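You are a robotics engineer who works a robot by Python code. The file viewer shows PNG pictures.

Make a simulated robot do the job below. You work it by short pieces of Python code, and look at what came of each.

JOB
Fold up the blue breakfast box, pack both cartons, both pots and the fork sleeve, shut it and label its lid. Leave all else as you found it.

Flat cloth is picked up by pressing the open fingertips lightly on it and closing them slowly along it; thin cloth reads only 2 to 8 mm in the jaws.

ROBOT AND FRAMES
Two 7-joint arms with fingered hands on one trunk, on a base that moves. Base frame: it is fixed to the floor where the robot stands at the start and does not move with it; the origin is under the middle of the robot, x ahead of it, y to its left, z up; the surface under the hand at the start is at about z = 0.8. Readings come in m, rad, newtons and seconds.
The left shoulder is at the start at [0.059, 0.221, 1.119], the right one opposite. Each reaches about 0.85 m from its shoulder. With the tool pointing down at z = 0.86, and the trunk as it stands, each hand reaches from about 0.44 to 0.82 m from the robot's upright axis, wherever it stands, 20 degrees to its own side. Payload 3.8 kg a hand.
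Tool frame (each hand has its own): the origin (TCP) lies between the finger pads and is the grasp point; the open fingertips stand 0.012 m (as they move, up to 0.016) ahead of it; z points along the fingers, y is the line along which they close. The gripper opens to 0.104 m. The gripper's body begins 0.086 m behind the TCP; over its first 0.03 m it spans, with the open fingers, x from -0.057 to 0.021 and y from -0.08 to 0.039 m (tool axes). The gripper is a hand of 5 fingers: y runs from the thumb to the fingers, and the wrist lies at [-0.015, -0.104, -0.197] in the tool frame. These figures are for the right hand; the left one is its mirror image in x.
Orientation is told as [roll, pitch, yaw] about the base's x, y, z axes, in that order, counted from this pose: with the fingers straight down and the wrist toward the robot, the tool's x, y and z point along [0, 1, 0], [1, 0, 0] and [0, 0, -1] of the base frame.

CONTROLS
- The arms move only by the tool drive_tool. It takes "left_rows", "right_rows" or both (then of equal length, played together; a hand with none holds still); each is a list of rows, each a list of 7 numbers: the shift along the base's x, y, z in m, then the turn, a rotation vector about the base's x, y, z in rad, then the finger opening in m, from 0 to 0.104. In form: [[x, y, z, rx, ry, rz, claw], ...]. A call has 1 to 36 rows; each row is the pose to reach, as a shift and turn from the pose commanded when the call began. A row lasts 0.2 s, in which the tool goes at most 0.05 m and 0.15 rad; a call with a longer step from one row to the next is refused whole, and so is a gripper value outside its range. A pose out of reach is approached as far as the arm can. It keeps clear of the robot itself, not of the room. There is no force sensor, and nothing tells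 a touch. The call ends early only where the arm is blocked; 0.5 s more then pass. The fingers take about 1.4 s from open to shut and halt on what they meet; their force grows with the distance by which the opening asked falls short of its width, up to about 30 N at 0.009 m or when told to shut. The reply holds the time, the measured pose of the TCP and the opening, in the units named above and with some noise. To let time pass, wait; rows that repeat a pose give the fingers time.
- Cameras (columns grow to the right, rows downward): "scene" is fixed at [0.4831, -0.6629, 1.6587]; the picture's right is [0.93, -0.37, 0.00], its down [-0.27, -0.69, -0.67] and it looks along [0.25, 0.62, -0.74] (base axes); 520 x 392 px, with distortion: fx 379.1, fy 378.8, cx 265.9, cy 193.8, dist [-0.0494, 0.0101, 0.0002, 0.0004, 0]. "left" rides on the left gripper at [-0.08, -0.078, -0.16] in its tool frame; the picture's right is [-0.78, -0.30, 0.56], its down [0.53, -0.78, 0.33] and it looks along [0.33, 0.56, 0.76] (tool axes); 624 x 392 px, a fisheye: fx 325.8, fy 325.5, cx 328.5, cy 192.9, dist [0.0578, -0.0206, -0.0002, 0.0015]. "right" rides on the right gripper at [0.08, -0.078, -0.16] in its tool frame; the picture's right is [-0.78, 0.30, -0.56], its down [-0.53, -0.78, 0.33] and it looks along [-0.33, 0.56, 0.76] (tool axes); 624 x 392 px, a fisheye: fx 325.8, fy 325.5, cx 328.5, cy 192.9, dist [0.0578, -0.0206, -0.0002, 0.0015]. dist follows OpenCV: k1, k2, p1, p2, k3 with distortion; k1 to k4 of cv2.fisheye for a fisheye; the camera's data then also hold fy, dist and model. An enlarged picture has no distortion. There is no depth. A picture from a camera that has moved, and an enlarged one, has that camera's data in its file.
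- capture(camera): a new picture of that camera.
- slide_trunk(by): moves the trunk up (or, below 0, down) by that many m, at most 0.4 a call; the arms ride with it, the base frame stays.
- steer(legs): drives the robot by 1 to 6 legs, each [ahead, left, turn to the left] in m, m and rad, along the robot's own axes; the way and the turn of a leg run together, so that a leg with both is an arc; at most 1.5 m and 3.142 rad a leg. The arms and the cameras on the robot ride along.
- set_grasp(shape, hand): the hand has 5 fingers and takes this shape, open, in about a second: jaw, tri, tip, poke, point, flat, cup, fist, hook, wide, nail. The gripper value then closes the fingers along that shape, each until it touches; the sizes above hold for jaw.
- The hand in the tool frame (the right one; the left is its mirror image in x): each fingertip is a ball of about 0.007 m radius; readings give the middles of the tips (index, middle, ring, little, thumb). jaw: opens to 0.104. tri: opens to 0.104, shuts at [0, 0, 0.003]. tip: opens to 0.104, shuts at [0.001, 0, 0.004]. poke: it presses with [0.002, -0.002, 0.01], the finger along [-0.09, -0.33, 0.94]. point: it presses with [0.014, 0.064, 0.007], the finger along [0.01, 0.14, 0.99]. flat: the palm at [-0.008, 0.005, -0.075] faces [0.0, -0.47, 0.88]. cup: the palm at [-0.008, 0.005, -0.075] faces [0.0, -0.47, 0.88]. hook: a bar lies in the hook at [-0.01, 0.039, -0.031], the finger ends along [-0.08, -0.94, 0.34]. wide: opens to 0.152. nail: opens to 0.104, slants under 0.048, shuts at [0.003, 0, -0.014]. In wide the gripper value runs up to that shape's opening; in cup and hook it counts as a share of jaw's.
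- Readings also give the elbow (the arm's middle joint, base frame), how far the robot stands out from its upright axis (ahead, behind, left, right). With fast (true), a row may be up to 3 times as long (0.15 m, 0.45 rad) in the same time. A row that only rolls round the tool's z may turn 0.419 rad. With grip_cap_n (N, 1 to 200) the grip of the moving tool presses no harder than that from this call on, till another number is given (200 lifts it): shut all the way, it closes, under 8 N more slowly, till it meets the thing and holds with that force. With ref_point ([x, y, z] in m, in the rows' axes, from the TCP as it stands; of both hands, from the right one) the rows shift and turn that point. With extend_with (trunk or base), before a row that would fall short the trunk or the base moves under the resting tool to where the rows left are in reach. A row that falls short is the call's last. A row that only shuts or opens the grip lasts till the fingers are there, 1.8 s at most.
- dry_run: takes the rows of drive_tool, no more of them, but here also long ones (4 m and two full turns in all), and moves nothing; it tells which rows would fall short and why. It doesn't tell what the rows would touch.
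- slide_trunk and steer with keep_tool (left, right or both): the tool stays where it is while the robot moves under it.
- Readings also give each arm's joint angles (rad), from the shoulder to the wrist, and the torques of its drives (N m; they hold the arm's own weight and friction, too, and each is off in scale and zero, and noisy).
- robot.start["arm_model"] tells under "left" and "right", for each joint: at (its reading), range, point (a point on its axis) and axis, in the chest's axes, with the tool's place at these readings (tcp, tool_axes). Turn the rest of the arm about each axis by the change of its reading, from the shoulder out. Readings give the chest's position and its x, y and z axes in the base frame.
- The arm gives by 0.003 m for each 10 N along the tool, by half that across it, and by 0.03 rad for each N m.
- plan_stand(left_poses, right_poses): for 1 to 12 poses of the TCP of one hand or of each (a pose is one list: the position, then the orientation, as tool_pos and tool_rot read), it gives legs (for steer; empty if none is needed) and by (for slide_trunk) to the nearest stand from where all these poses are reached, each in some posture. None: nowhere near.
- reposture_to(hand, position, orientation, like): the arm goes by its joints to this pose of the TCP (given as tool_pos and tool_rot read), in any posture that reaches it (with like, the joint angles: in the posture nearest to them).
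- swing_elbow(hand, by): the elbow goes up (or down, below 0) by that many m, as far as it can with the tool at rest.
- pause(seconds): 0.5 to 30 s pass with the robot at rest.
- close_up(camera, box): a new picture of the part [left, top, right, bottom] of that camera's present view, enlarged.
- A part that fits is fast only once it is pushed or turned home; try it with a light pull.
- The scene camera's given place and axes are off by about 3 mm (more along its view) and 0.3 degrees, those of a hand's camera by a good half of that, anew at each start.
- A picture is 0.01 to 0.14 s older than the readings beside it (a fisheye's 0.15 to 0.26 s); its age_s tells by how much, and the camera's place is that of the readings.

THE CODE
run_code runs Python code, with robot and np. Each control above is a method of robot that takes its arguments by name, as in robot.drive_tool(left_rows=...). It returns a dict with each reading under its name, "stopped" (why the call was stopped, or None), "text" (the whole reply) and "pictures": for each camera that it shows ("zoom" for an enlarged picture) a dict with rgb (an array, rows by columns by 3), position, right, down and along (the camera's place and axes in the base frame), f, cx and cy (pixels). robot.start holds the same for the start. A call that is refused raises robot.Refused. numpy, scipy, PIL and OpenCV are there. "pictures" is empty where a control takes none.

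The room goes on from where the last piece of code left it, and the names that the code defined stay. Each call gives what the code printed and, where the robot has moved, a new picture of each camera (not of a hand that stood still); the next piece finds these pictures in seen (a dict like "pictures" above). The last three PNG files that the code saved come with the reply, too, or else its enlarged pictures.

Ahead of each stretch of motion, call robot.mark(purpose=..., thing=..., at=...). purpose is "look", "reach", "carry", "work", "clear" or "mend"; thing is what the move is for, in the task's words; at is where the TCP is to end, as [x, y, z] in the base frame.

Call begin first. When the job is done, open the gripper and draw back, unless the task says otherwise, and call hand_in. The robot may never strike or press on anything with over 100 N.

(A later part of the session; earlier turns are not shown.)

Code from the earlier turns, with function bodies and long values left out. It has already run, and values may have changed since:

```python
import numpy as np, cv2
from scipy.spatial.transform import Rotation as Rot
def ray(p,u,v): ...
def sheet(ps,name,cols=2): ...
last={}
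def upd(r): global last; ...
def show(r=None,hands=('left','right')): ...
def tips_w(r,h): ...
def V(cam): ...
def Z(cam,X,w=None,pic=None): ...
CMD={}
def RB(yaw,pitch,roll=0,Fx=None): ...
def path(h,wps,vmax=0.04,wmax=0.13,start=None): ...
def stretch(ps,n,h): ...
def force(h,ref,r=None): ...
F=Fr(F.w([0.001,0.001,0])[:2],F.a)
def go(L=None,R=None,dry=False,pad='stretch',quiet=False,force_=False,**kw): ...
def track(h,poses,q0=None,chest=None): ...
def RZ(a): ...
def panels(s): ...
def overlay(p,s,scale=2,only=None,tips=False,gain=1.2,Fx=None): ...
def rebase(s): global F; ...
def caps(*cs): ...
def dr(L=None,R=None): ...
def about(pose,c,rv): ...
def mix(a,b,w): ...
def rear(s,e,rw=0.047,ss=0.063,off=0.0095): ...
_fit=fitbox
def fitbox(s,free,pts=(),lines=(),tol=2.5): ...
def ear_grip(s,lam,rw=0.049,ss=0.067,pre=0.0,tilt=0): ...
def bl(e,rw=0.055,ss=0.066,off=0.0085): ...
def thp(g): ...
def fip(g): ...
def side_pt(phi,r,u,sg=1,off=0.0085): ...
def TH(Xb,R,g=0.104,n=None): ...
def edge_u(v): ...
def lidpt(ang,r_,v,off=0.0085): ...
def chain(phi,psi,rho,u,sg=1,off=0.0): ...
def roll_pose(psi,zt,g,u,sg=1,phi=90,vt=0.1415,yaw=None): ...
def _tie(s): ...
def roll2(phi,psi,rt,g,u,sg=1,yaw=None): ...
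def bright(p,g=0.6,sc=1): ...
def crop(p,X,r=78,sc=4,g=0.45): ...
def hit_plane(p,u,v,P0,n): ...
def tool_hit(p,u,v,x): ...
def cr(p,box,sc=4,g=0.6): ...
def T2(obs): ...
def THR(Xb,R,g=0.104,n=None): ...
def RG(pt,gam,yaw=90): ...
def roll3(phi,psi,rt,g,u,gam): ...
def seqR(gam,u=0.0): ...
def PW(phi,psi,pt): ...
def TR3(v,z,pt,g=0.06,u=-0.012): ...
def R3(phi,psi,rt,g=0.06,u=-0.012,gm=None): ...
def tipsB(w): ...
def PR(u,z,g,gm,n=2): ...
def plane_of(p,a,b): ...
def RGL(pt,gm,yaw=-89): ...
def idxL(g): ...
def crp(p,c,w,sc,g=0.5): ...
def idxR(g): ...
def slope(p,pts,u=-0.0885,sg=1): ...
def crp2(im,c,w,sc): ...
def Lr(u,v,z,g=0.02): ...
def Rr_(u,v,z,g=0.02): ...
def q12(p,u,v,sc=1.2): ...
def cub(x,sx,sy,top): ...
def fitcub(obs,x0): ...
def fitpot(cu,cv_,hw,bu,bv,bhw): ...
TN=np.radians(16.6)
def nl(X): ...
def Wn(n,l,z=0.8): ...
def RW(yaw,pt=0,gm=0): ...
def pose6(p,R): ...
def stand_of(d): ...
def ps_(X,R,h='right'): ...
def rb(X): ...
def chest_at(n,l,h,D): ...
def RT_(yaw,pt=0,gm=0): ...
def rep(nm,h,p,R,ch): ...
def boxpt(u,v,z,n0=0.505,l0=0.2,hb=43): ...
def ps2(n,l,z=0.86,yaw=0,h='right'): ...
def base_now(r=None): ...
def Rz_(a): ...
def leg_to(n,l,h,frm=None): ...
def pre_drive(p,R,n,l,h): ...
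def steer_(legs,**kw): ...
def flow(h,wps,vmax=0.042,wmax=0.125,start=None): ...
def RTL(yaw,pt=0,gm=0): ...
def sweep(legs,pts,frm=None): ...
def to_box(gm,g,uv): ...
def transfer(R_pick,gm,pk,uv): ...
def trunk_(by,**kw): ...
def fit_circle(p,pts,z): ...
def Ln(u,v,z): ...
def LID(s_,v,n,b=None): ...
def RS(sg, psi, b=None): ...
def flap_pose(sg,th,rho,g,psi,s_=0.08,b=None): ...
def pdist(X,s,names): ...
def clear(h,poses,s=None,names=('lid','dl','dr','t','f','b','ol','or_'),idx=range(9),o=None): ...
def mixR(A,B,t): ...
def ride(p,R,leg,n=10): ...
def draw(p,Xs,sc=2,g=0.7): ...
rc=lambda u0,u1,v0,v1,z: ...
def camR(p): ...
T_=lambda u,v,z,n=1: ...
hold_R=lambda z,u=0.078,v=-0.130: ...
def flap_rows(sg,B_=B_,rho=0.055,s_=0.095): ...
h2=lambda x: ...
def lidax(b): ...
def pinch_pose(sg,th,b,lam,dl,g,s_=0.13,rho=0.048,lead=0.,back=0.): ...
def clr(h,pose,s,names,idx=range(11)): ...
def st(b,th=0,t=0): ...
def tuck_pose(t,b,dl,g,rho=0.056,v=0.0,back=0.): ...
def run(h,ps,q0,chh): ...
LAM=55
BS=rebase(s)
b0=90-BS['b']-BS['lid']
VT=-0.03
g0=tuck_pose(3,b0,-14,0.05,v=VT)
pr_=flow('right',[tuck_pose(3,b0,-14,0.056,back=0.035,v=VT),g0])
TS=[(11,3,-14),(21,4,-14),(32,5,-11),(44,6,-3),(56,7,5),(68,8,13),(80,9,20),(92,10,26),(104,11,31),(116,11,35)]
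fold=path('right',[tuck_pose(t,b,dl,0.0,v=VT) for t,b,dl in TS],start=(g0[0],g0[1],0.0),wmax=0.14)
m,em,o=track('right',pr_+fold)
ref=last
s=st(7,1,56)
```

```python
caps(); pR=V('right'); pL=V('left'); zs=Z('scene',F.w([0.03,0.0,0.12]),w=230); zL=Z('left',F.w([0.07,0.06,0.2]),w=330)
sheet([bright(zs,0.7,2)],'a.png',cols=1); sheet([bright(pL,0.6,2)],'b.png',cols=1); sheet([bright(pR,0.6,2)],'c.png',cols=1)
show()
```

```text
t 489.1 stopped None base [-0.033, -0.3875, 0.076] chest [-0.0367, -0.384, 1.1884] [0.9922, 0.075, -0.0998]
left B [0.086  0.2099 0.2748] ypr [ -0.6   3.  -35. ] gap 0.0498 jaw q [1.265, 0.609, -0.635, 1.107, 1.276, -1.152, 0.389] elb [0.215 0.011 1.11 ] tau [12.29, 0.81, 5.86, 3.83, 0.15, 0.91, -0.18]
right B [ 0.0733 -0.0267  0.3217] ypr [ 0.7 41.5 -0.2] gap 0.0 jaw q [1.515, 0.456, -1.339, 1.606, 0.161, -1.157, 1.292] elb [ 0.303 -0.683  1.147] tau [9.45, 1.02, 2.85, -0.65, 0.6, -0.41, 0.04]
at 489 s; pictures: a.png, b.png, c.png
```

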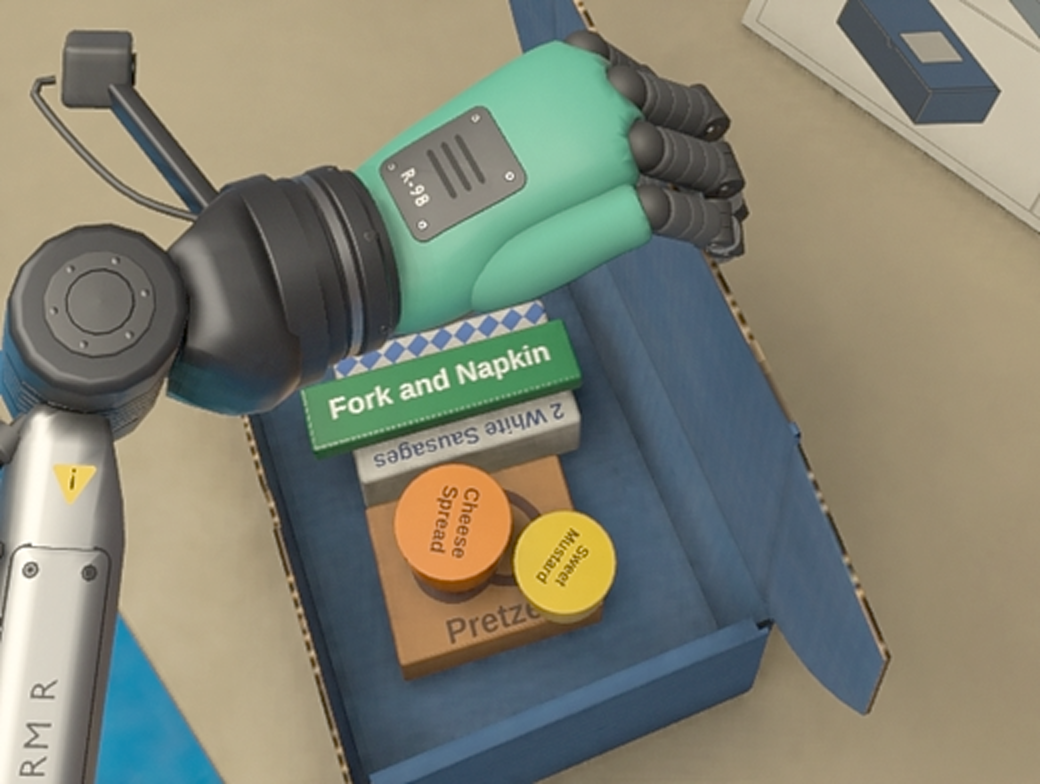

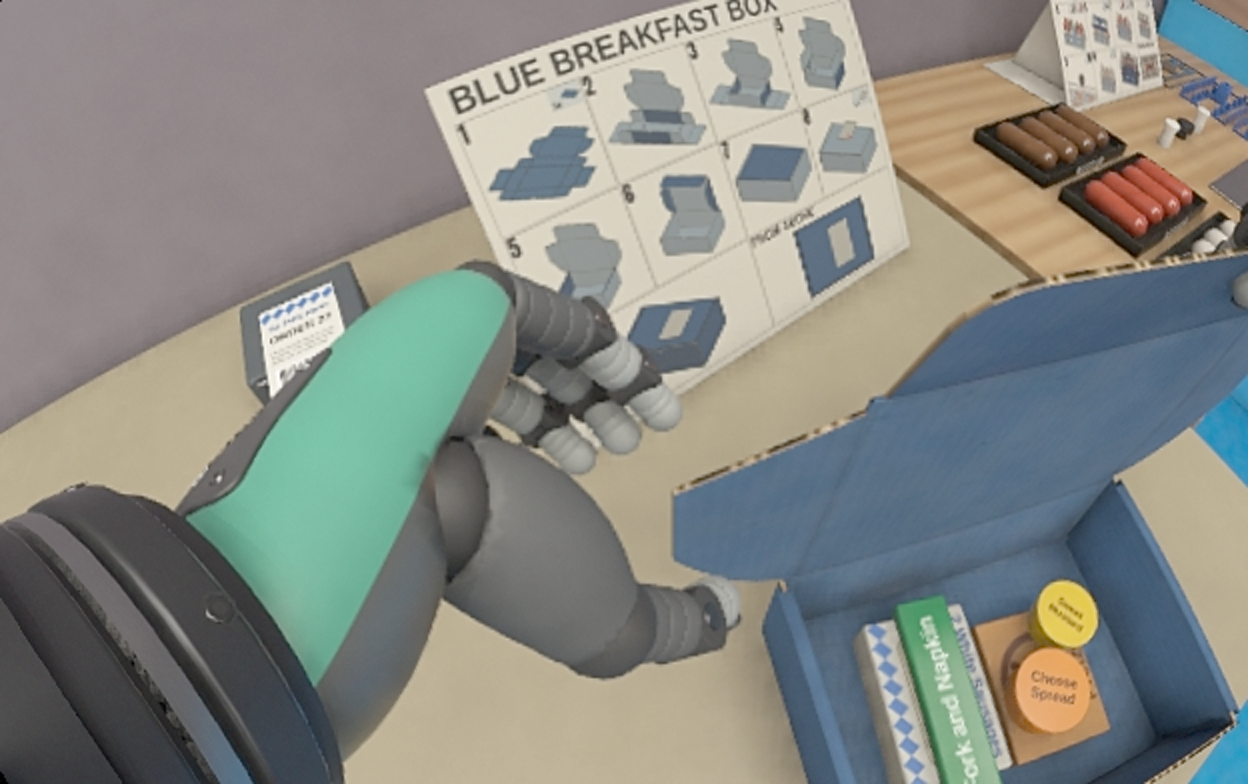

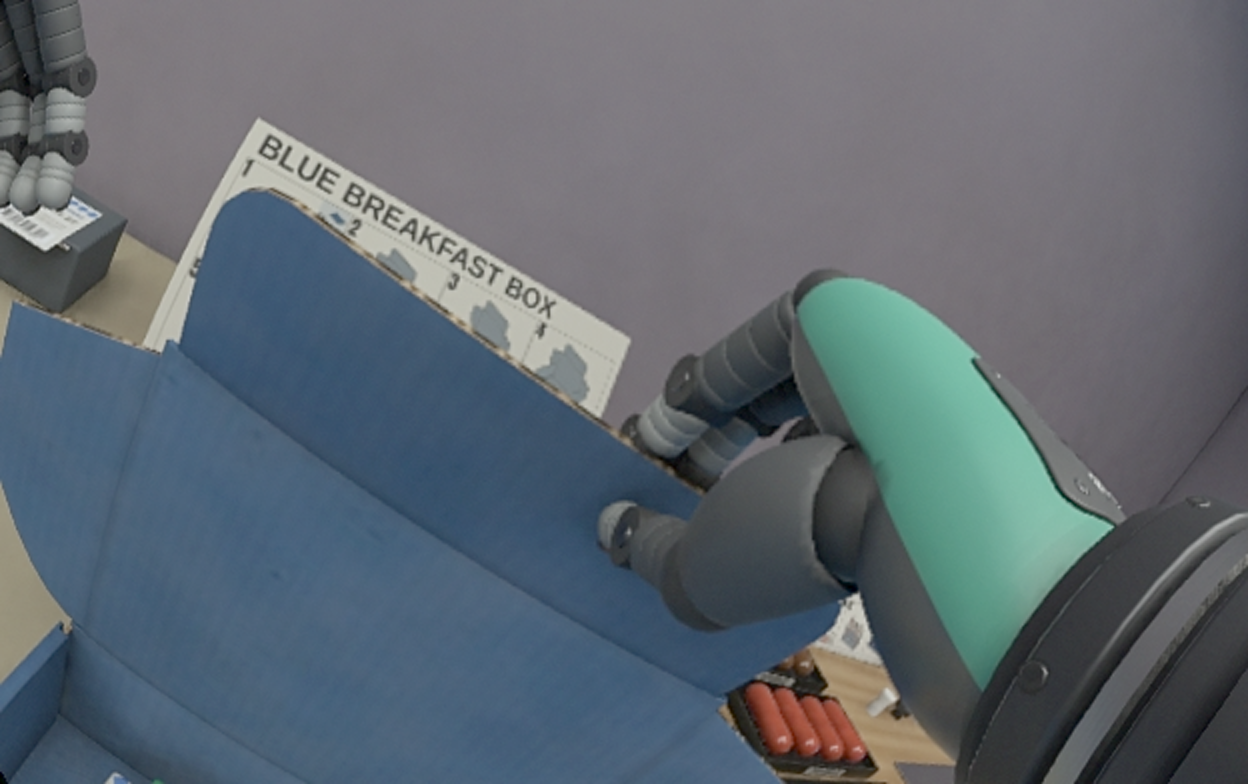

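```python
pts=[(pR,h2(14),h2(302),'dl',0.148,0.075),(pR,h2(163),h2(351),'dl',0.175,0),(pR,h2(722),h2(696),'lid',0.18,-0.119),(pR,h2(60),h2(624),'sl',0,-0.089),
(pL,h2(674),h2(492),'dl',0.148,0.075),(pL,h2(872),h2(399),'lid',0.18,0.1225),(pL,h2(779),h2(587),'sl',0,-0.089),(pL,h2(1122),h2(481),'sr',0,0.089),(pL,h2(1240),h2(712),'sr',0,-0.089),
(zs,h2(889),h2(657),'dr',0.148,-0.075),(zs,h2(868),h2(712),'dr',0.078,-0.075),(zs,h2(798),h2(433),'lid',0.18,-0.1225),(zs,h2(760),h2(630),'sr',0,0.089),(zs,h2(752),h2(690),'or_',0,0.093)]
lines=[(pR,h2(350),h2(240),'t',(0.078,-0.097),(0.078,0.097)),(pR,h2(600),h2(423),'t',(0.078,-0.097),(0.078,0.097)),(pL,h2(1060),h2(280),'t',(0.078,-0.097),(0.078,0.097)),(pL,h2(1200),h2(260),'t',(0.078,-0.097),(0.078,0.097))]
s=_fit(st(3,1,25),['du','dv','yaw','lid','dr','dl','t','b'],pts,lines)
P=panels(s); print([round(float(np.linalg.norm(np.cross(F.w((P[k][0]@[a,b,0,1])[:3])-p['position'],ray(p,u,v)))*1000),1) for p,u,v,k,a,b in pts])
sheet([overlay(pR,s,1),overlay(pL,s,1),overlay(zs,s,1)],'a.png')
print('tips in tuck',[(np.linalg.inv(P['t'][0])@np.r_[F.b(x),1])[:3].round(4).tolist() for x in tips_w(last,'right')]); s2=s
```

```text
{'du': np.float64(0.0052), 'dv': np.float64(0.0111), 'yaw': np.float64(-5.9), 'lid': np.float64(12.0), 'dr': np.float64(-0.9), 'dl': np.float64(4.3), 't': np.float64(13.8), 'b': np.float64(82.1)} rms mm 1.43
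[0.6, 2.8, 1.2, 1.9, 2.8, 2.4, 2.3, 1.4, 5.7, 1.6, 1.2, 1.3, 2.3, 4.0]
tips in tuck [[0.0597, -0.024, -0.0054], [0.0579, -0.0399, -0.0052], [0.0612, -0.0575, -0.0054], [0.0729, -0.0734, -0.006], [0.0566, -0.0299, 0.0063]]
at 489 s; pictures: a.png
```

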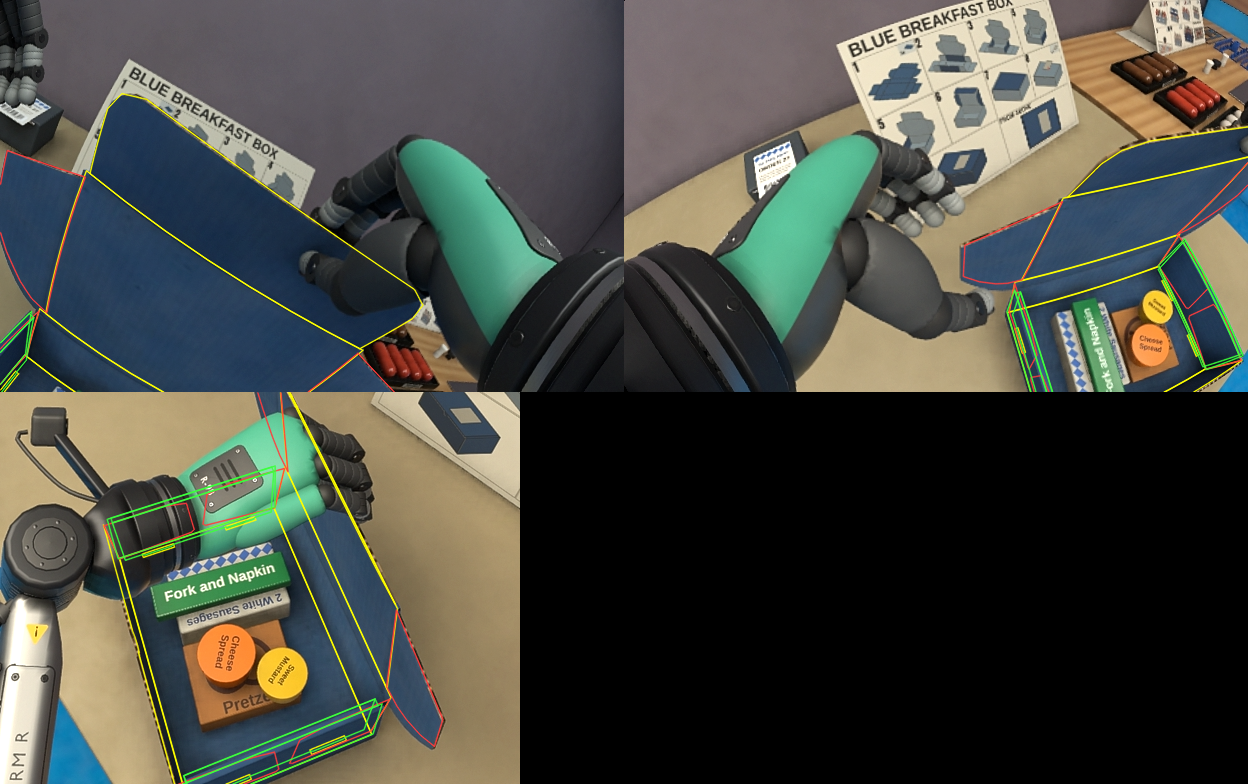

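```python
s_=_fit(s2,['du','dv','yaw','lid','dr','dl','t','b','pit'],pts,lines)
pc,Rc,_=CMD['right']; print(F.b(pc))
Tp=lambda u,z,pt,yw=0,n=1:(F.w([u,-0.028,z]),RB(yw,pt),0.0,n)
f2=path('right',[Tp(0.094,0.309,43,-1,2),Tp(0.102,0.298,46,-2,2),Tp(0.104,0.282,51,-3,2)])
r=go(R=f2); print(force('right',ref))
caps('left','scene')
s=dict(s2); s.update(t=65,lid=-6,b=85)
sheet([overlay(V('left'),s,1),overlay(Z('scene',F.w([0.03,0.0,0.15]),w=230),s,1)],'a.png')
```

```text
{'du': np.float64(0.0049), 'dv': np.float64(0.0112), 'yaw': np.float64(-5.9), 'lid': np.float64(10.0), 'dr': np.float64(-1.6), 'dl': np.float64(4.1), 't': np.float64(14.4), 'b': np.float64(83.7), 'pit': np.float64(-0.4)} rms mm 1.42
[ 0.0789699  -0.03        0.31040667]
t 490.7 stopped None base [-0.0329, -0.3875, 0.076] chest [-0.0347, -0.3869, 1.1901] [0.9922, 0.0749, -0.0999]
right B [ 0.0997 -0.0272  0.2898] ypr [-2.5 51.3 -0.2] gap 0.0 jaw q [1.429, 0.4, -1.414, 1.501, -0.173, -1.115, 1.506] elb [ 0.3   -0.668  1.123] tau [13.72, -1.91, 4.96, 1.4, 0.22, 0.35, 0.1]
  err right [-4.3  0.8  7.8] rot [-0.1 -0.3  0.4] tipsB [[0.1034, -0.0217, 0.2895], [0.1035, -0.0401, 0.2897], [0.0974, -0.0557, 0.291], [0.0901, -0.0685, 0.3012], [0.0952, -0.0267, 0.2802]]
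[ 2.5 -0.5  7.2]
at 491 s; pictures: scene, right, a.png
```

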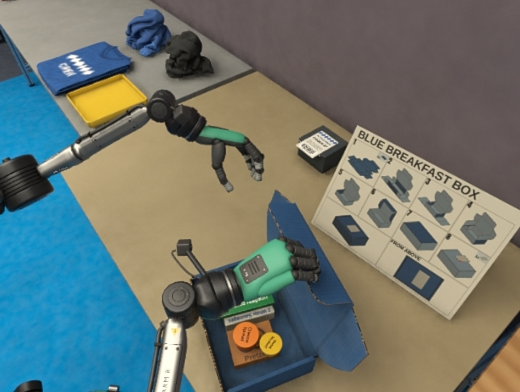

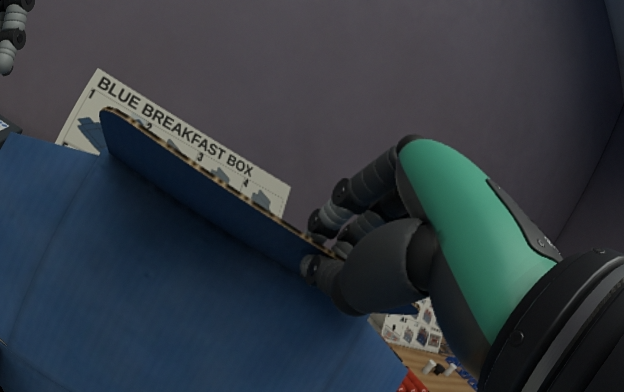

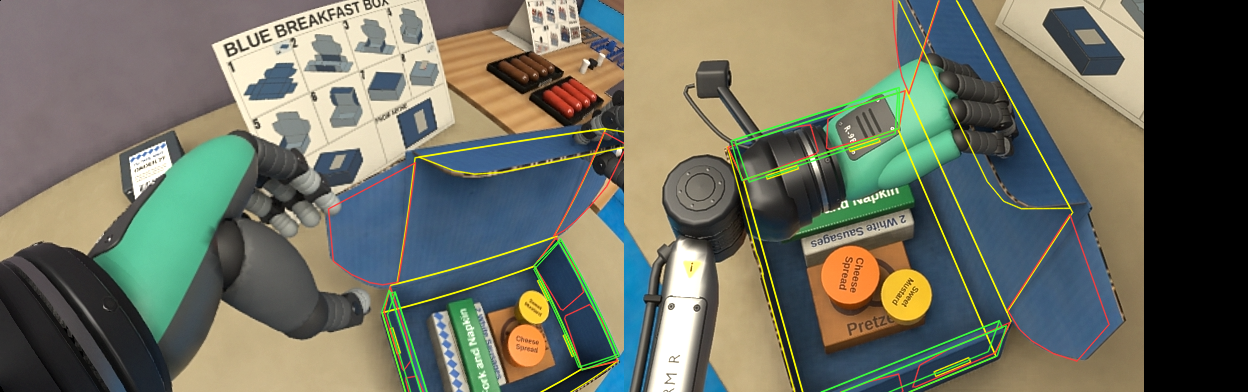

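```python
f3=path('right',[Tp(0.105,0.262,58,-4,2),Tp(0.105,0.243,65,-5,2)])
r=go(R=f3); print(force('right',ref))
caps('left','scene'); pL=V('left'); zs=Z('scene',F.w([0.03,0.0,0.15]),w=230); pR=V('right')
s=dict(s2); s.update(t=110,lid=-13,b=85)
sheet([overlay(pL,s,1),overlay(zs,s,1),overlay(pR,s,1)],'a.png')
```

```text
t 492.0 stopped None base [-0.0329, -0.3876, 0.076] chest [-0.0354, -0.3851, 1.1894] [0.9921, 0.0749, -0.1002]
right B [ 0.1036 -0.0277  0.2555] ypr [-5.5 66.8  0.5] gap 0.0011 jaw q [1.321, 0.339, -1.524, 1.377, -0.63, -1.182, 1.82] elb [ 0.292 -0.652  1.09 ] tau [6.73, -2.16, 0.9, 1.44, 1.45, 0.89, 0.08]
  err right [-1.4  0.3 12.5] rot [ 0.  -1.8 -0.1] tipsB [[0.1085, -0.0213, 0.2574], [0.1091, -0.0345, 0.2584], [0.1028, -0.0555, 0.2581], [0.0895, -0.0684, 0.2642], [0.1016, -0.0291, 0.2454]]
[15.9  1.4 15. ]
at 492 s; pictures: scene, right, a.png
```

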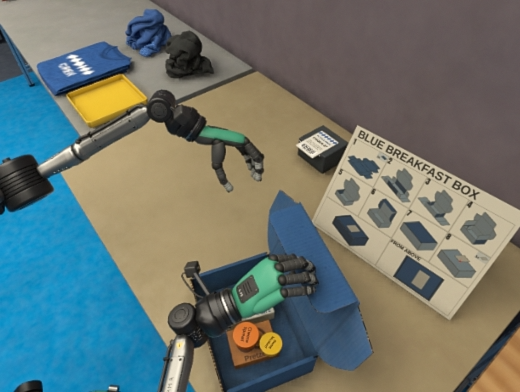

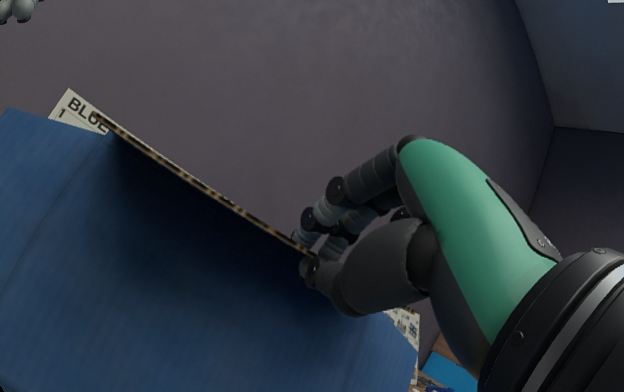

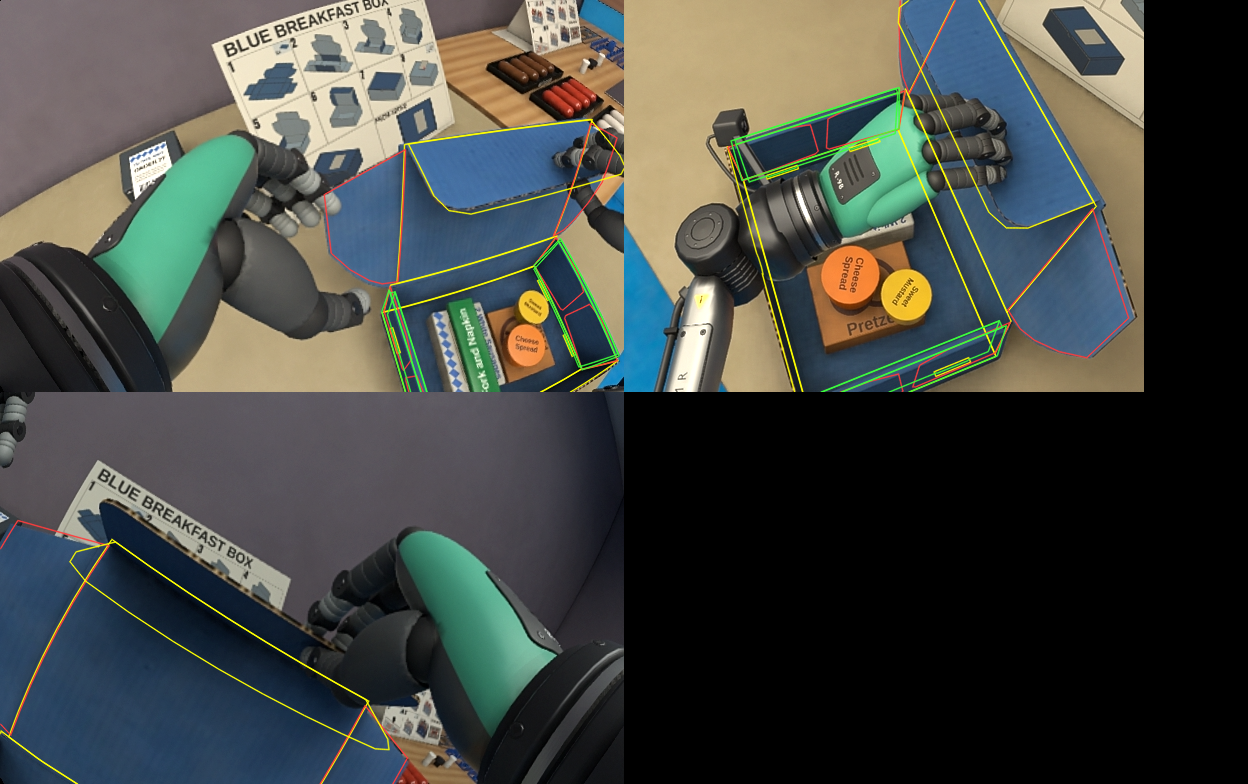

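```python
Fprev=F
relT=[Tp(0.10,0.283,57,-4,2)]
rel=path('right',relT+[(F.w([0.088,-0.03,0.298]),RB(-4,52),0.04,2)])
a1=(F.w([0.03,-0.06,0.335]),RB(-4,42),0.05); 
BS=rebase(dict(s2,t=62,lid=-3,b=85.5,dl=3,dr=0))
preRf=pinch_pose(-1,0,5,LAM,0,0.056,back=0.07)
on=flow('right',[a1,(F.w([0.055,-0.17,0.33]),mixR(a1[1],preRf[1],0.6),0.056),preRf],start=rel[-1])
m,em,o=track('right',rel+on); print(len(on),m,em,o[-1][0].round(2)); print(clear('right',on,names=('t','lid','dr')))
if go(R=rel+on,dry=True):
    upd(robot.pause(seconds=2.5))
    robot.mark(purpose='reach',thing='right dust flap',at=preRf[0].tolist())
    r=go(R=rel+on)
    caps(); pL=V('left'); pR=V('right'); zs=Z('scene',F.w([0.03,0.0,0.12]),w=230)
    sheet([overlay(pL,BS,1),overlay(pR,BS,1),overlay(zs,BS,1)],'a.png')
```

```text
11 0.6592567166245351 2.193765484304612e-08 [ 1.45  0.57 -0.86  0.92  1.36 -1.17  0.5 ]
21(6) 37(0) 36(0) 34(0) 36(0) 43(0) 52(0) 60(0) 68(0) 53(0) 43(0)
dry 15 rows: every row is in reach
t 498.1 stopped None base [-0.0329, -0.3875, 0.076] chest [-0.0343, -0.3852, 1.1891] [0.9921, 0.0749, -0.1011]
right B [ 0.1129 -0.2129  0.2761] ypr [ 0.  -4.8 35. ] gap 0.0538 jaw q [1.468, 0.602, -0.93, 0.941, 1.415, -1.141, 0.515] elb [ 0.282 -0.731  1.152] tau [20.46, 0.94, 5.96, 2.89, 0.17, 0.67, -0.04]
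  err right [-0.3 -1.5  2. ] rot [ 0.  -0.2  0. ] tipsB [[0.1472, -0.2057, 0.2736], [0.1472, -0.2195, 0.2644], [0.1463, -0.2344, 0.2582], [0.1479, -0.254, 0.2595], [0.0758, -0.2109, 0.2763]]
at 498 s; pictures: scene, right, a.png
```

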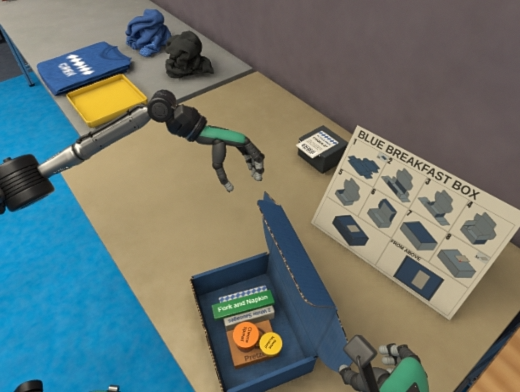

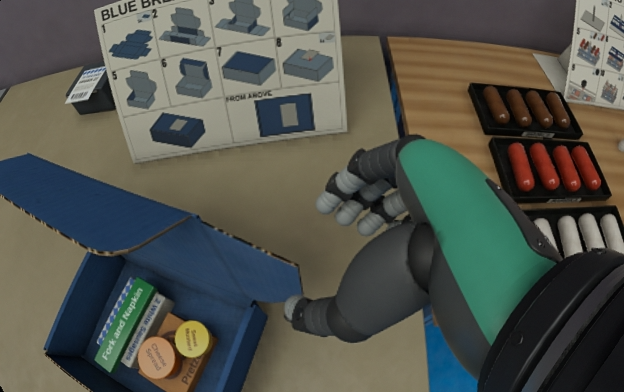

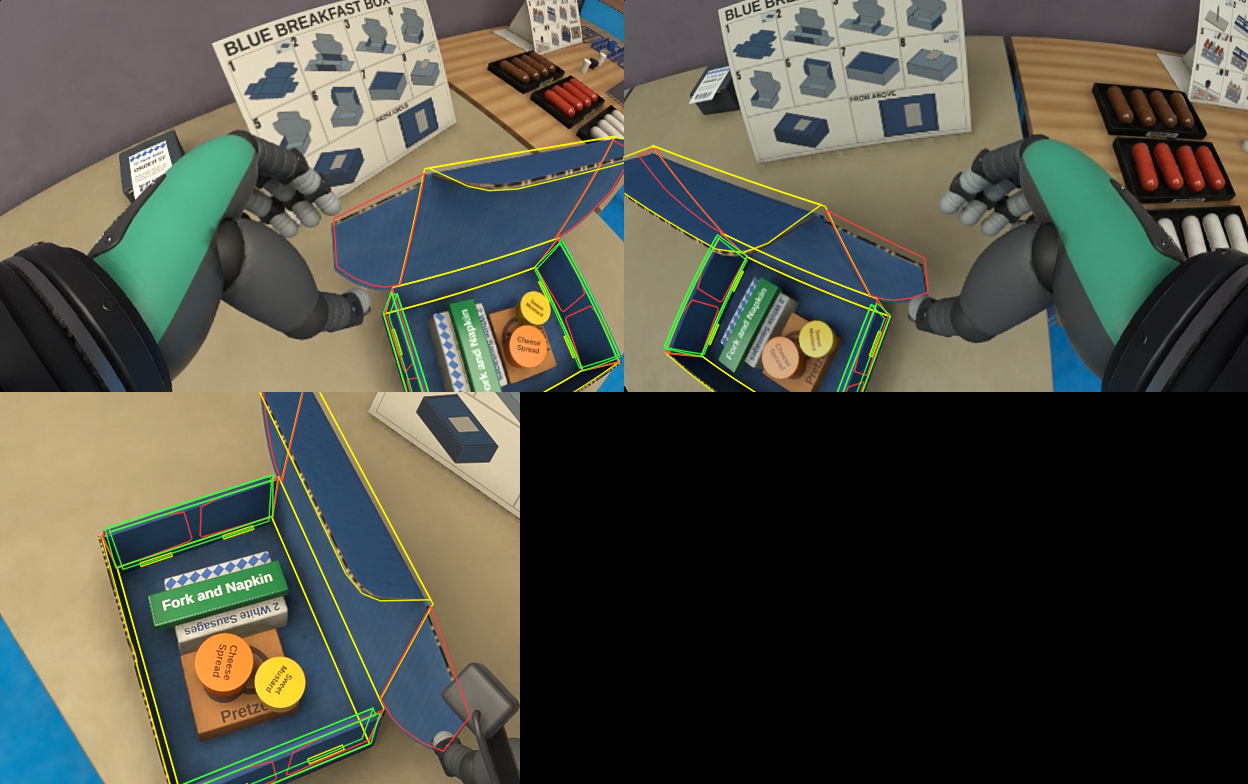

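```python
zL=Z('left',F.w([0.07,0.02,0.17]),w=400); zR=Z('right',F.w([0.06,-0.05,0.16]),w=400)
sheet([bright(zL,0.7),bright(zR,0.6)],'a.png'); sheet([bright(zs,0.7,2)],'b.png',cols=1)
```

```text
at 498 s; pictures: a.png, b.png
```

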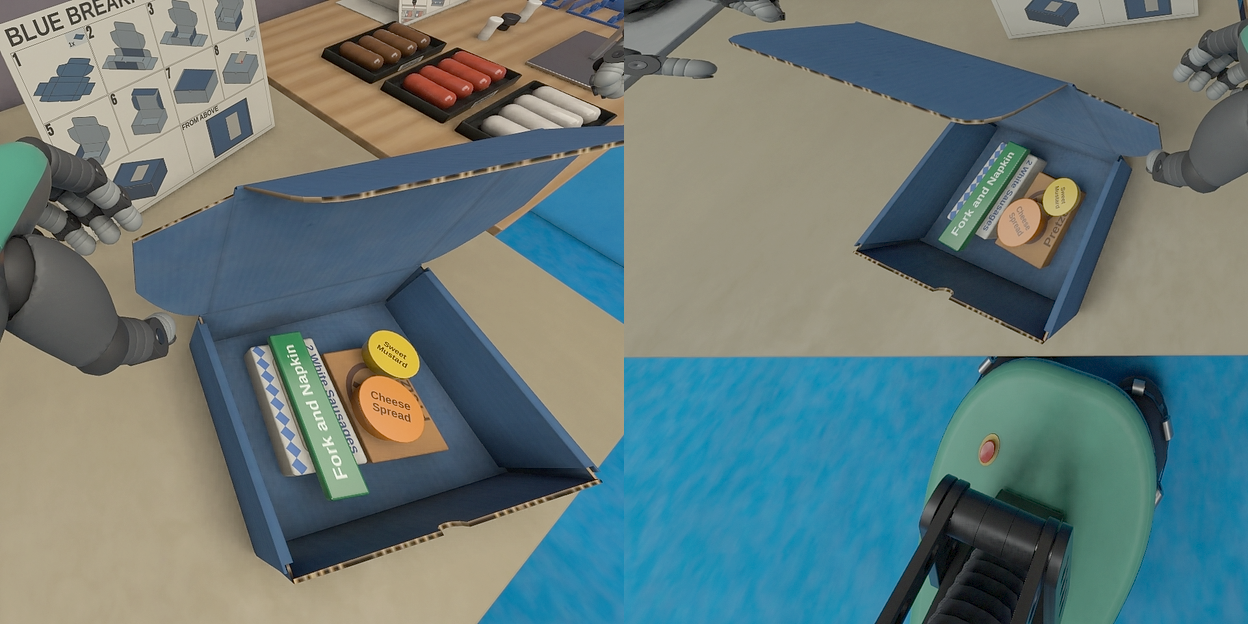

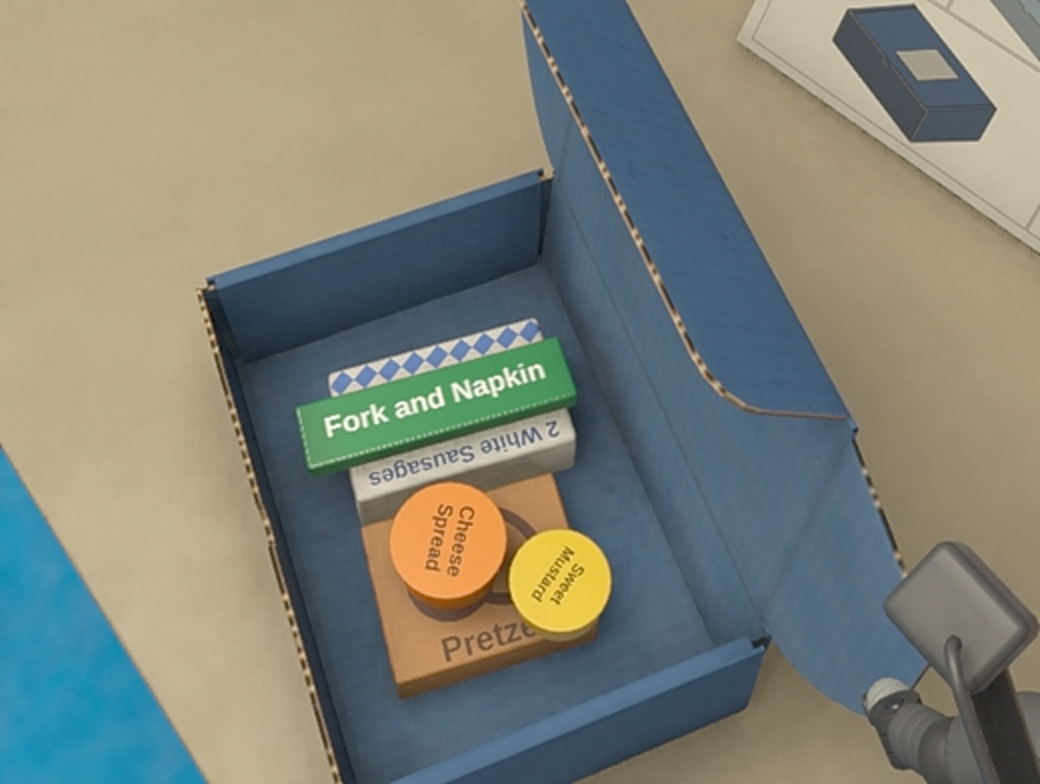

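```python
X_=624
pts=[(zL,134,240,'dl',0.148,0.075),(zL,136,287,'dl',0.078,0.075),(zL,238,186,'lid',0.18,0.1225),(zL,293,581,'f',0.0822,-0.1305),(zL,599,480,'f',0.0822,0.1305),(zL,424,265,'b',0.084,-0.1305),(zL,201,315,'b',0.084,0.1305),(zL,257,556,'ol',0,0.093),
(zR,1158-X_,124,'dr',0.148,-0.075),(zR,1161-X_,149,'dr',0.078,-0.075),(zR,1072-X_,84,'lid',0.18,-0.1225),(zR,855-X_,22,'lid',0.18,0.1225),(zR,855-X_,251,'f',0.0822,-0.1305),(zR,1044-X_,343,'f',0.0822,0.1305),(zR,1124-X_,157,'b',0.084,-0.1305),
(zs,h2(857),h2(429),'lid',0.18,-0.1225),(zs,h2(202),h2(291),'f',0.0822,-0.1305),(zs,h2(551),h2(176),'b',0.084,0.1305),(zs,h2(770),h2(640),'b',0.084,-0.1305)]
T_e=((0.078,-0.097),(0.078,0.097))
lines=[(zL,380,191,'t')+T_e,(zL,560,156,'t')+T_e,(zR,800-X_,65,'t')+T_e,(zR,900-X_,101,'t')+T_e,(zs,h2(590),h2(140),'t')+T_e,(zs,h2(680),h2(325),'t')+T_e]
s=_fit(BS,['du','dv','yaw','lid','dr','dl','t','b','f'],pts,lines)
P=panels(s); print([round(float(np.linalg.norm(np.cross(F.w((P[k][0]@[a,b,0,1])[:3])-p['position'],ray(p,u,v)))*1000),1) for p,u,v,k,a,b in pts])
sheet([overlay(zL,s,1),overlay(zR,s,1)],'a.png')
BS=rebase(s); b0=90-BS['b']-BS['lid']; P=panels(BS); print('beta',b0,'hinge',P['lid'][0][:3,3],nl(np.r_[F.c[:2],0]),np.degrees(F.a-TN))
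```

```text
{'du': np.float64(-0.0058), 'dv': np.float64(-0.0021), 'yaw': np.float64(0.3), 'lid': np.float64(0.6), 'dr': np.float64(0.3), 'dl': np.float64(-0.1), 't': np.float64(53.8), 'b': np.float64(83.3), 'f': np.float64(88.8)} rms mm 1.64
[2.8, 2.7, 1.9, 3.6, 2.0, 1.2, 1.5, 2.6, 1.2, 2.1, 1.9, 4.3, 5.3, 2.0, 6.8, 2.0, 1.6, 1.6, 2.4]
beta 6.1344589202766135 hinge [0.10134527 0.         0.08462104] [ 0.45720726 -0.478503  ] -17.217163670191056
at 498 s; pictures: a.png
```

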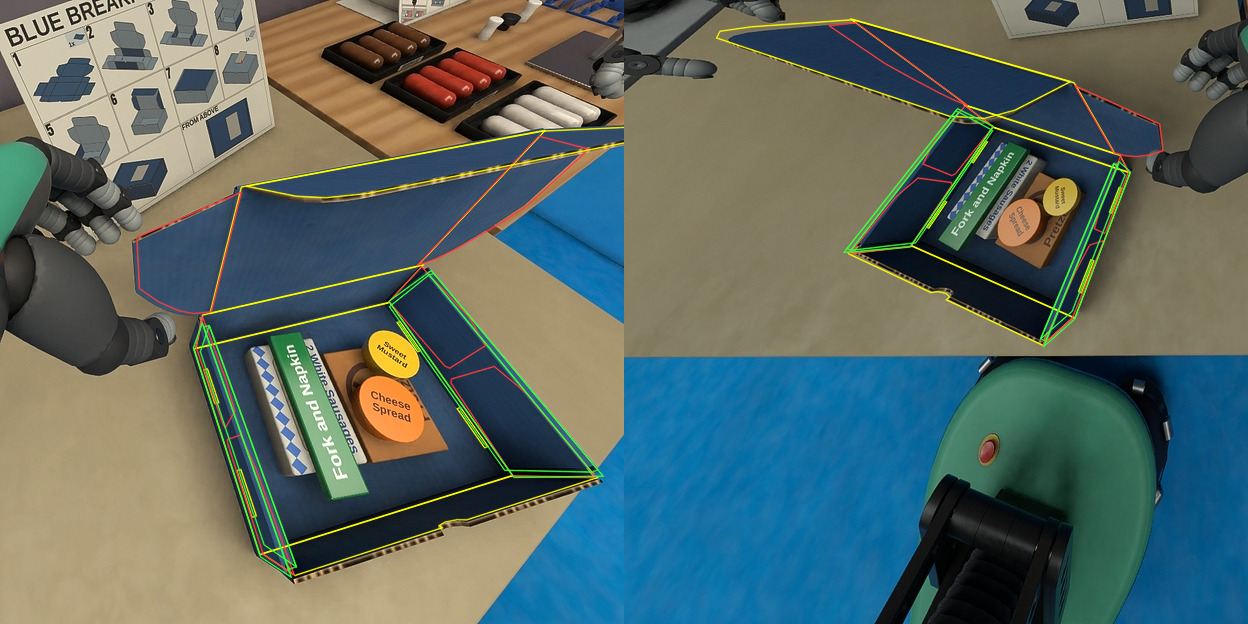

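```python
s=dict(BS); s.update(du=0.0047,b=86.5,f=85.5,lid=90-86.5-b0); BS=rebase(s); print(panels(BS)['lid'][0][:3,3])
S0=0.135
def PP(sg,th,b,lead,dl,g=0.0,e=0.0,back=0.0):
    p,R,g=pinch_pose(sg,th,b,LAM,dl,g,s_=S0,rho=0.048,lead=lead,back=back); return (p-F.R@[0,sg*e,0],R,g)
FS=[(6,6,18,0,0),(14,6,17,0,0.002),(24,6,13,3,0.005),(36,6,8,9,0.007),(49,6,3,16,0.008),(62,6,0,22,0.008),(75,6,0,28,0.008),(88,6,0,33,0.008),(101,6,0,38,0.008)]
LS=[(101,b,0,38,0.008) for b in (-1,-8,-15,-22,-29,-35,-41,-46)]
A={};G0={};FO={};LO={}
for h,sg in (('left',1),('right',-1)):
    G0[h]=PP(sg,0,b0,10,0,0.05)
    A[h]=flow(h,[PP(sg,0,b0,8,0,0.052,back=0.04),G0[h]])
    FO[h]=[PP(sg,th,b,ld,dl,0.0,e) for th,b,ld,dl,e in FS]; LO[h]=[PP(sg,th,b,ld,dl,0.0,e) for th,b,ld,dl,e in LS]
    m,em,o=track(h,A[h]+FO[h]+LO[h]); print(h,len(A[h]),round(m,2),round(em,4),o[2][0].round(2),o[-9][0].round(2),o[-1][0].round(2),F.b(o[-1][2][3]).round(2))
    print(clear(h,A[h],names=('dl','dr','t','lid')))
    print([clr(h,x,st(q[1],q[0],56),('t',)) for x,q in zip(FO[h]+LO[h],FS+LS)][5:10],[clr(h,x,st(q[1],q[0],56),('ol','or_','sl','sr','f')) for x,q in zip(LO[h],LS)][-4:])
    print([round(float(np.linalg.norm(Rot.from_matrix(b[1]@a[1].T).as_rotvec())),2) for a,b in zip([G0[h]]+FO[h]+LO[h],FO[h]+LO[h])])
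n=max(len(A['left']),len(A['right']))
go(L=stretch(A['left'],n,'left')+FO['left']+LO['left'],R=stretch(A['right'],n,'right')+FO['right']+LO['right'],dry=True)
```

```text
[0.09662808 0.         0.08504332]
left 3 0.4 0.0 [ 1.43  0.34 -0.74  0.64  1.2  -1.11  0.38] [ 1.32  0.39 -0.92  1.28  0.73 -1.56  2.29] [ 0.14  0.3  -0.41  1.92 -0.59 -0.65  2.59] [-0.56  0.24  0.1 ]
30(0) 26(0) 24(0)
[(30, 8), (25, 8), (21, 8), (18, 8), (18, 8)] [(46, 3), (31, 3), (17, 3), (9, 3)]
[0.24, 0.12, 0.09, 0.11, 0.12, 0.14, 0.19, 0.19, 0.19, 0.12, 0.12, 0.12, 0.12, 0.12, 0.1, 0.1, 0.09]
right 3 0.15 0.0 [ 1.38  0.6  -1.03  1.11  1.21 -1.03  0.89] [ 1.39  0.42 -1.08  1.36  0.78 -1.62  2.59] [ 0.22  0.29 -0.63  1.92 -0.87 -0.98  2.85] [-0.49 -0.34  0.11]
35(0) 25(0) 24(6)
[(30, 8), (25, 8), (21, 8), (18, 8), (18, 8)] [(46, 3), (31, 3), (17, 3), (10, 3)]
[0.24, 0.12, 0.09, 0.11, 0.12, 0.14, 0.19, 0.19, 0.19, 0.12, 0.12, 0.12, 0.12, 0.12, 0.1, 0.1, 0.09]
dry 20 rows: every row is in reach
at 498 s; pictures: scene
```

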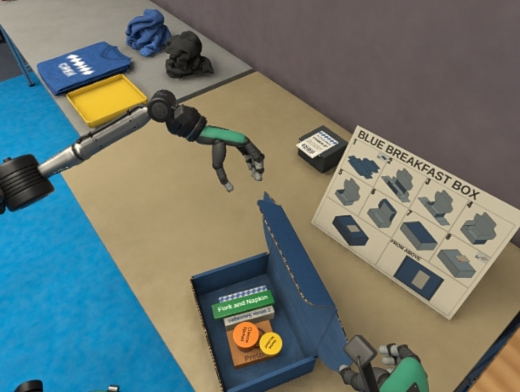

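```python
robot.mark(purpose='reach',thing='both dust flaps of the lid',at=G0['right'][0].tolist())
r=go(L=A['left'],R=A['right'])
ref=last
r=go(L=[G0['left'][:2]+(0.0,)],R=[G0['right'][:2]+(0.0,)],grip_cap_n=200)
caps(); 
sheet([overlay(V('left'),BS,1),overlay(V('right'),BS,1),overlay(Z('scene',F.w([0.03,0.0,0.12]),w=230),BS,1)],'a.png')
```

```text
t 499.3 stopped None base [-0.033, -0.3875, 0.076] chest [-0.0335, -0.384, 1.1875] [0.9918, 0.0749, -0.1036]
left B [0.1082 0.1694 0.2233] ypr [ 10.1  -6.1 -33.9] gap 0.05 jaw q [1.415, 0.351, -0.723, 0.677, 1.176, -1.127, 0.403] elb [ 0.261 -0.059  1.134] tau [13.94, -0.47, 4.15, 4.18, 0.22, 0.82, -0.21]
right B [ 0.1093 -0.1718  0.2231] ypr [-10.2  -6.   34.1] gap 0.0501 jaw q [1.401, 0.625, -1.059, 1.138, 1.23, -1.018, 0.913] elb [ 0.28  -0.736  1.128] tau [20.75, 0.18, 7.74, 2.11, 0.02, 0.58, -0.07]
  err left [-2.8 -1.8  1.6] rot [0.1 0.  0. ] tipsB [[0.1408, 0.1678, 0.2203], [0.1369, 0.1812, 0.2103], [0.1343, 0.1982, 0.2048], [0.1342, 0.216, 0.2059], [0.0763, 0.1619, 0.2236]]
  err right [-1.7 -0.6  1.4] rot [ 0.1 -0.1 -0.2] tipsB [[0.1416, -0.1708, 0.2203], [0.1384, -0.1841, 0.2108], [0.1364, -0.1985, 0.2045], [0.1342, -0.218, 0.2062], [0.0771, -0.1638, 0.224]]
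t 502.4 stopped None base [-0.0329, -0.3875, 0.076] chest [-0.0316, -0.3854, 1.187] [0.9917, 0.0749, -0.1042]
left B [0.1087 0.1691 0.2228] ypr [  9.8  -6.  -34.1] gap 0.0 jaw q [1.414, 0.351, -0.723, 0.679, 1.178, -1.126, 0.403] elb [ 0.258 -0.056  1.131] tau [13.91, 1.07, 4.3, 4.14, -0.04, 0.56, -0.12]
right B [ 0.1094 -0.1716  0.2227] ypr [-10.1  -5.8  34.2] gap 0.0001 jaw q [1.4, 0.627, -1.058, 1.141, 1.234, -1.014, 0.906] elb [ 0.279 -0.735  1.132] tau [21.16, 1.56, 8.28, 1.5, -0.2, 0.51, 0.01]
  err left [-2.3 -2.1  1.1] rot [-0.1 -0.1 -0.2] tipsB [[0.1122, 0.1621, 0.2218], [0.1109, 0.1762, 0.2144], [0.1082, 0.1929, 0.2066], [0.1015, 0.2099, 0.2092], [0.1008, 0.1666, 0.2217]]
  err right [-1.6 -0.4  1. ] rot [ 0.2 -0.3 -0.1] tipsB [[0.1135, -0.1665, 0.2227], [0.1122, -0.1777, 0.2143], [0.1082, -0.195, 0.2064], [0.1018, -0.2125, 0.2089], [0.1023, -0.1683, 0.2223]]
at 502 s; pictures: scene, right, left, a.png
```

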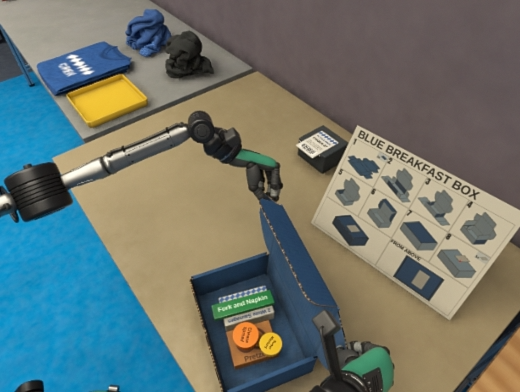

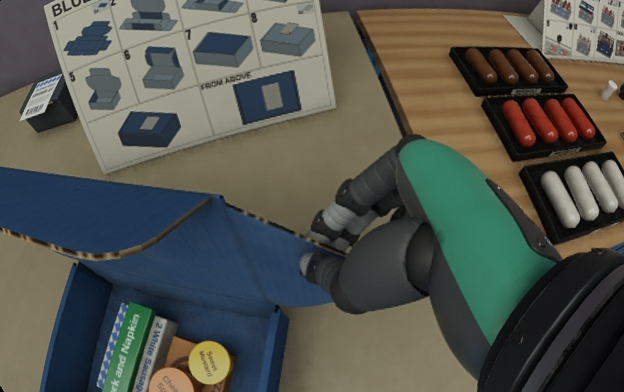

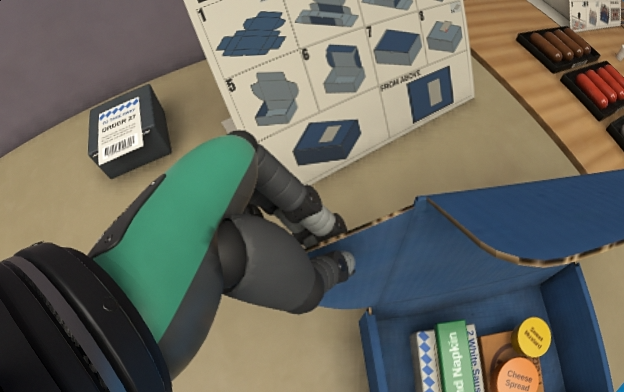

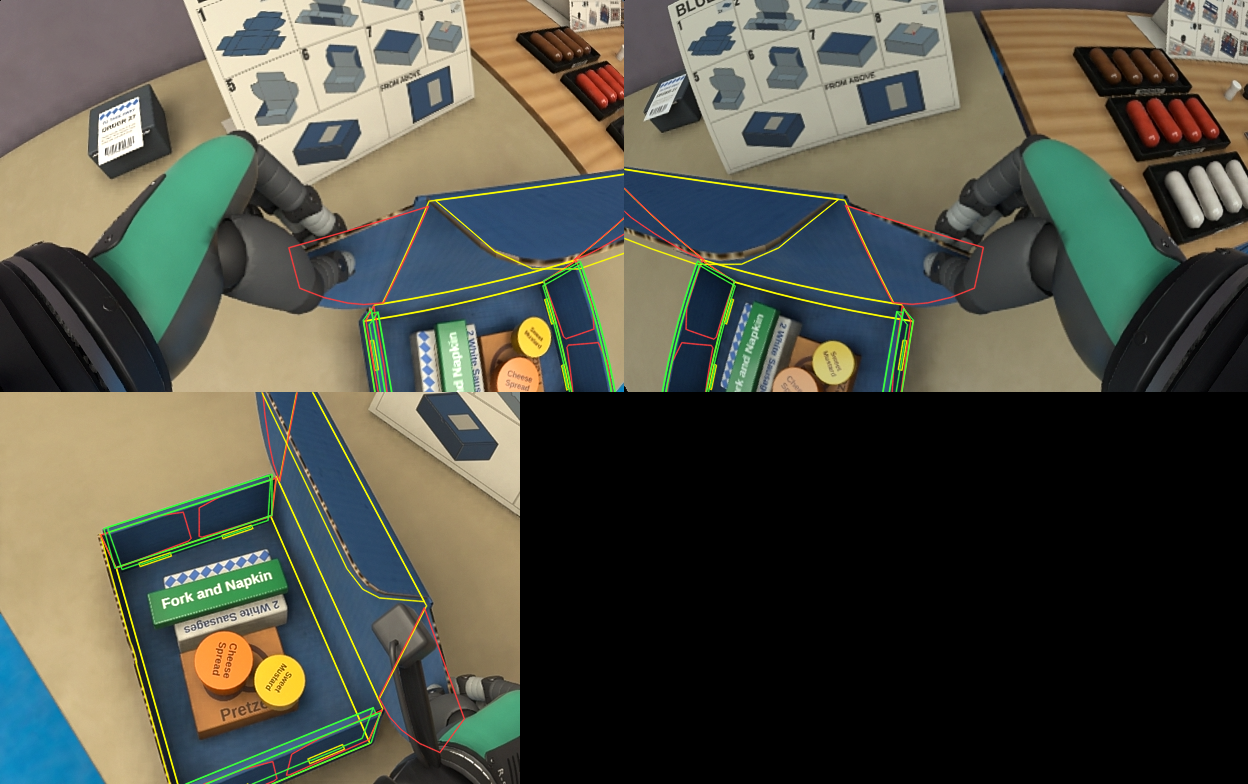

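```python
robot.mark(purpose='work',thing='both dust flaps of the lid (fold in)',at=FO['right'][-1][0].tolist())
r=go(L=path('left',FO['left'][:4],wmax=0.14),R=path('right',FO['right'][:4],wmax=0.14)); print(force('left',ref),force('right',ref))
caps(); s=st(6,36,54)
sheet([overlay(V('left'),s,1),overlay(V('right'),s,1),overlay(Z('scene',F.w([0.03,0.0,0.12]),w=230),s,1)],'a.png')
```

```text
t 503.9 stopped None base [-0.0329, -0.3875, 0.076] chest [-0.0339, -0.3838, 1.1884] [0.992, 0.0749, -0.1016]
left B [0.0794 0.1577 0.2271] ypr [ 39.8 -11.3 -31.2] gap 0.0 jaw q [1.302, 0.489, -0.841, 1.194, 0.812, -1.297, 1.319] elb [ 0.238 -0.026  1.108] tau [13.43, -2.68, 6.12, 5.15, 0.76, 1.14, -0.03]
right B [ 0.0813 -0.1594  0.2269] ypr [-40.1 -11.7  31.5] gap 0.0001 jaw q [1.412, 0.625, -1.121, 1.398, 0.867, -1.318, 1.716] elb [ 0.282 -0.729  1.13 ] tau [18.52, -2.08, 7.07, 2.53, 0.28, 0.52, 0.0]
  err left [-2.7  2.8  2.4] rot [ 0.7 -0.3  0.2] tipsB [[0.0858, 0.1536, 0.2259], [0.0768, 0.1648, 0.2188], [0.0667, 0.1769, 0.2121], [0.0517, 0.1894, 0.2156], [0.0736, 0.1516, 0.2267]]
  err right [-0.8 -4.6  2.2] rot [-0.2 -0.2 -0.6] tipsB [[0.0873, -0.157, 0.2263], [0.0773, -0.1658, 0.2182], [0.0653, -0.177, 0.2126], [0.0531, -0.1909, 0.2152], [0.0753, -0.1522, 0.228]]
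[-0.2  2.8 -0.7] [-0.8 -2.6  3.2]
at 504 s; pictures: scene, right, left, a.png
```

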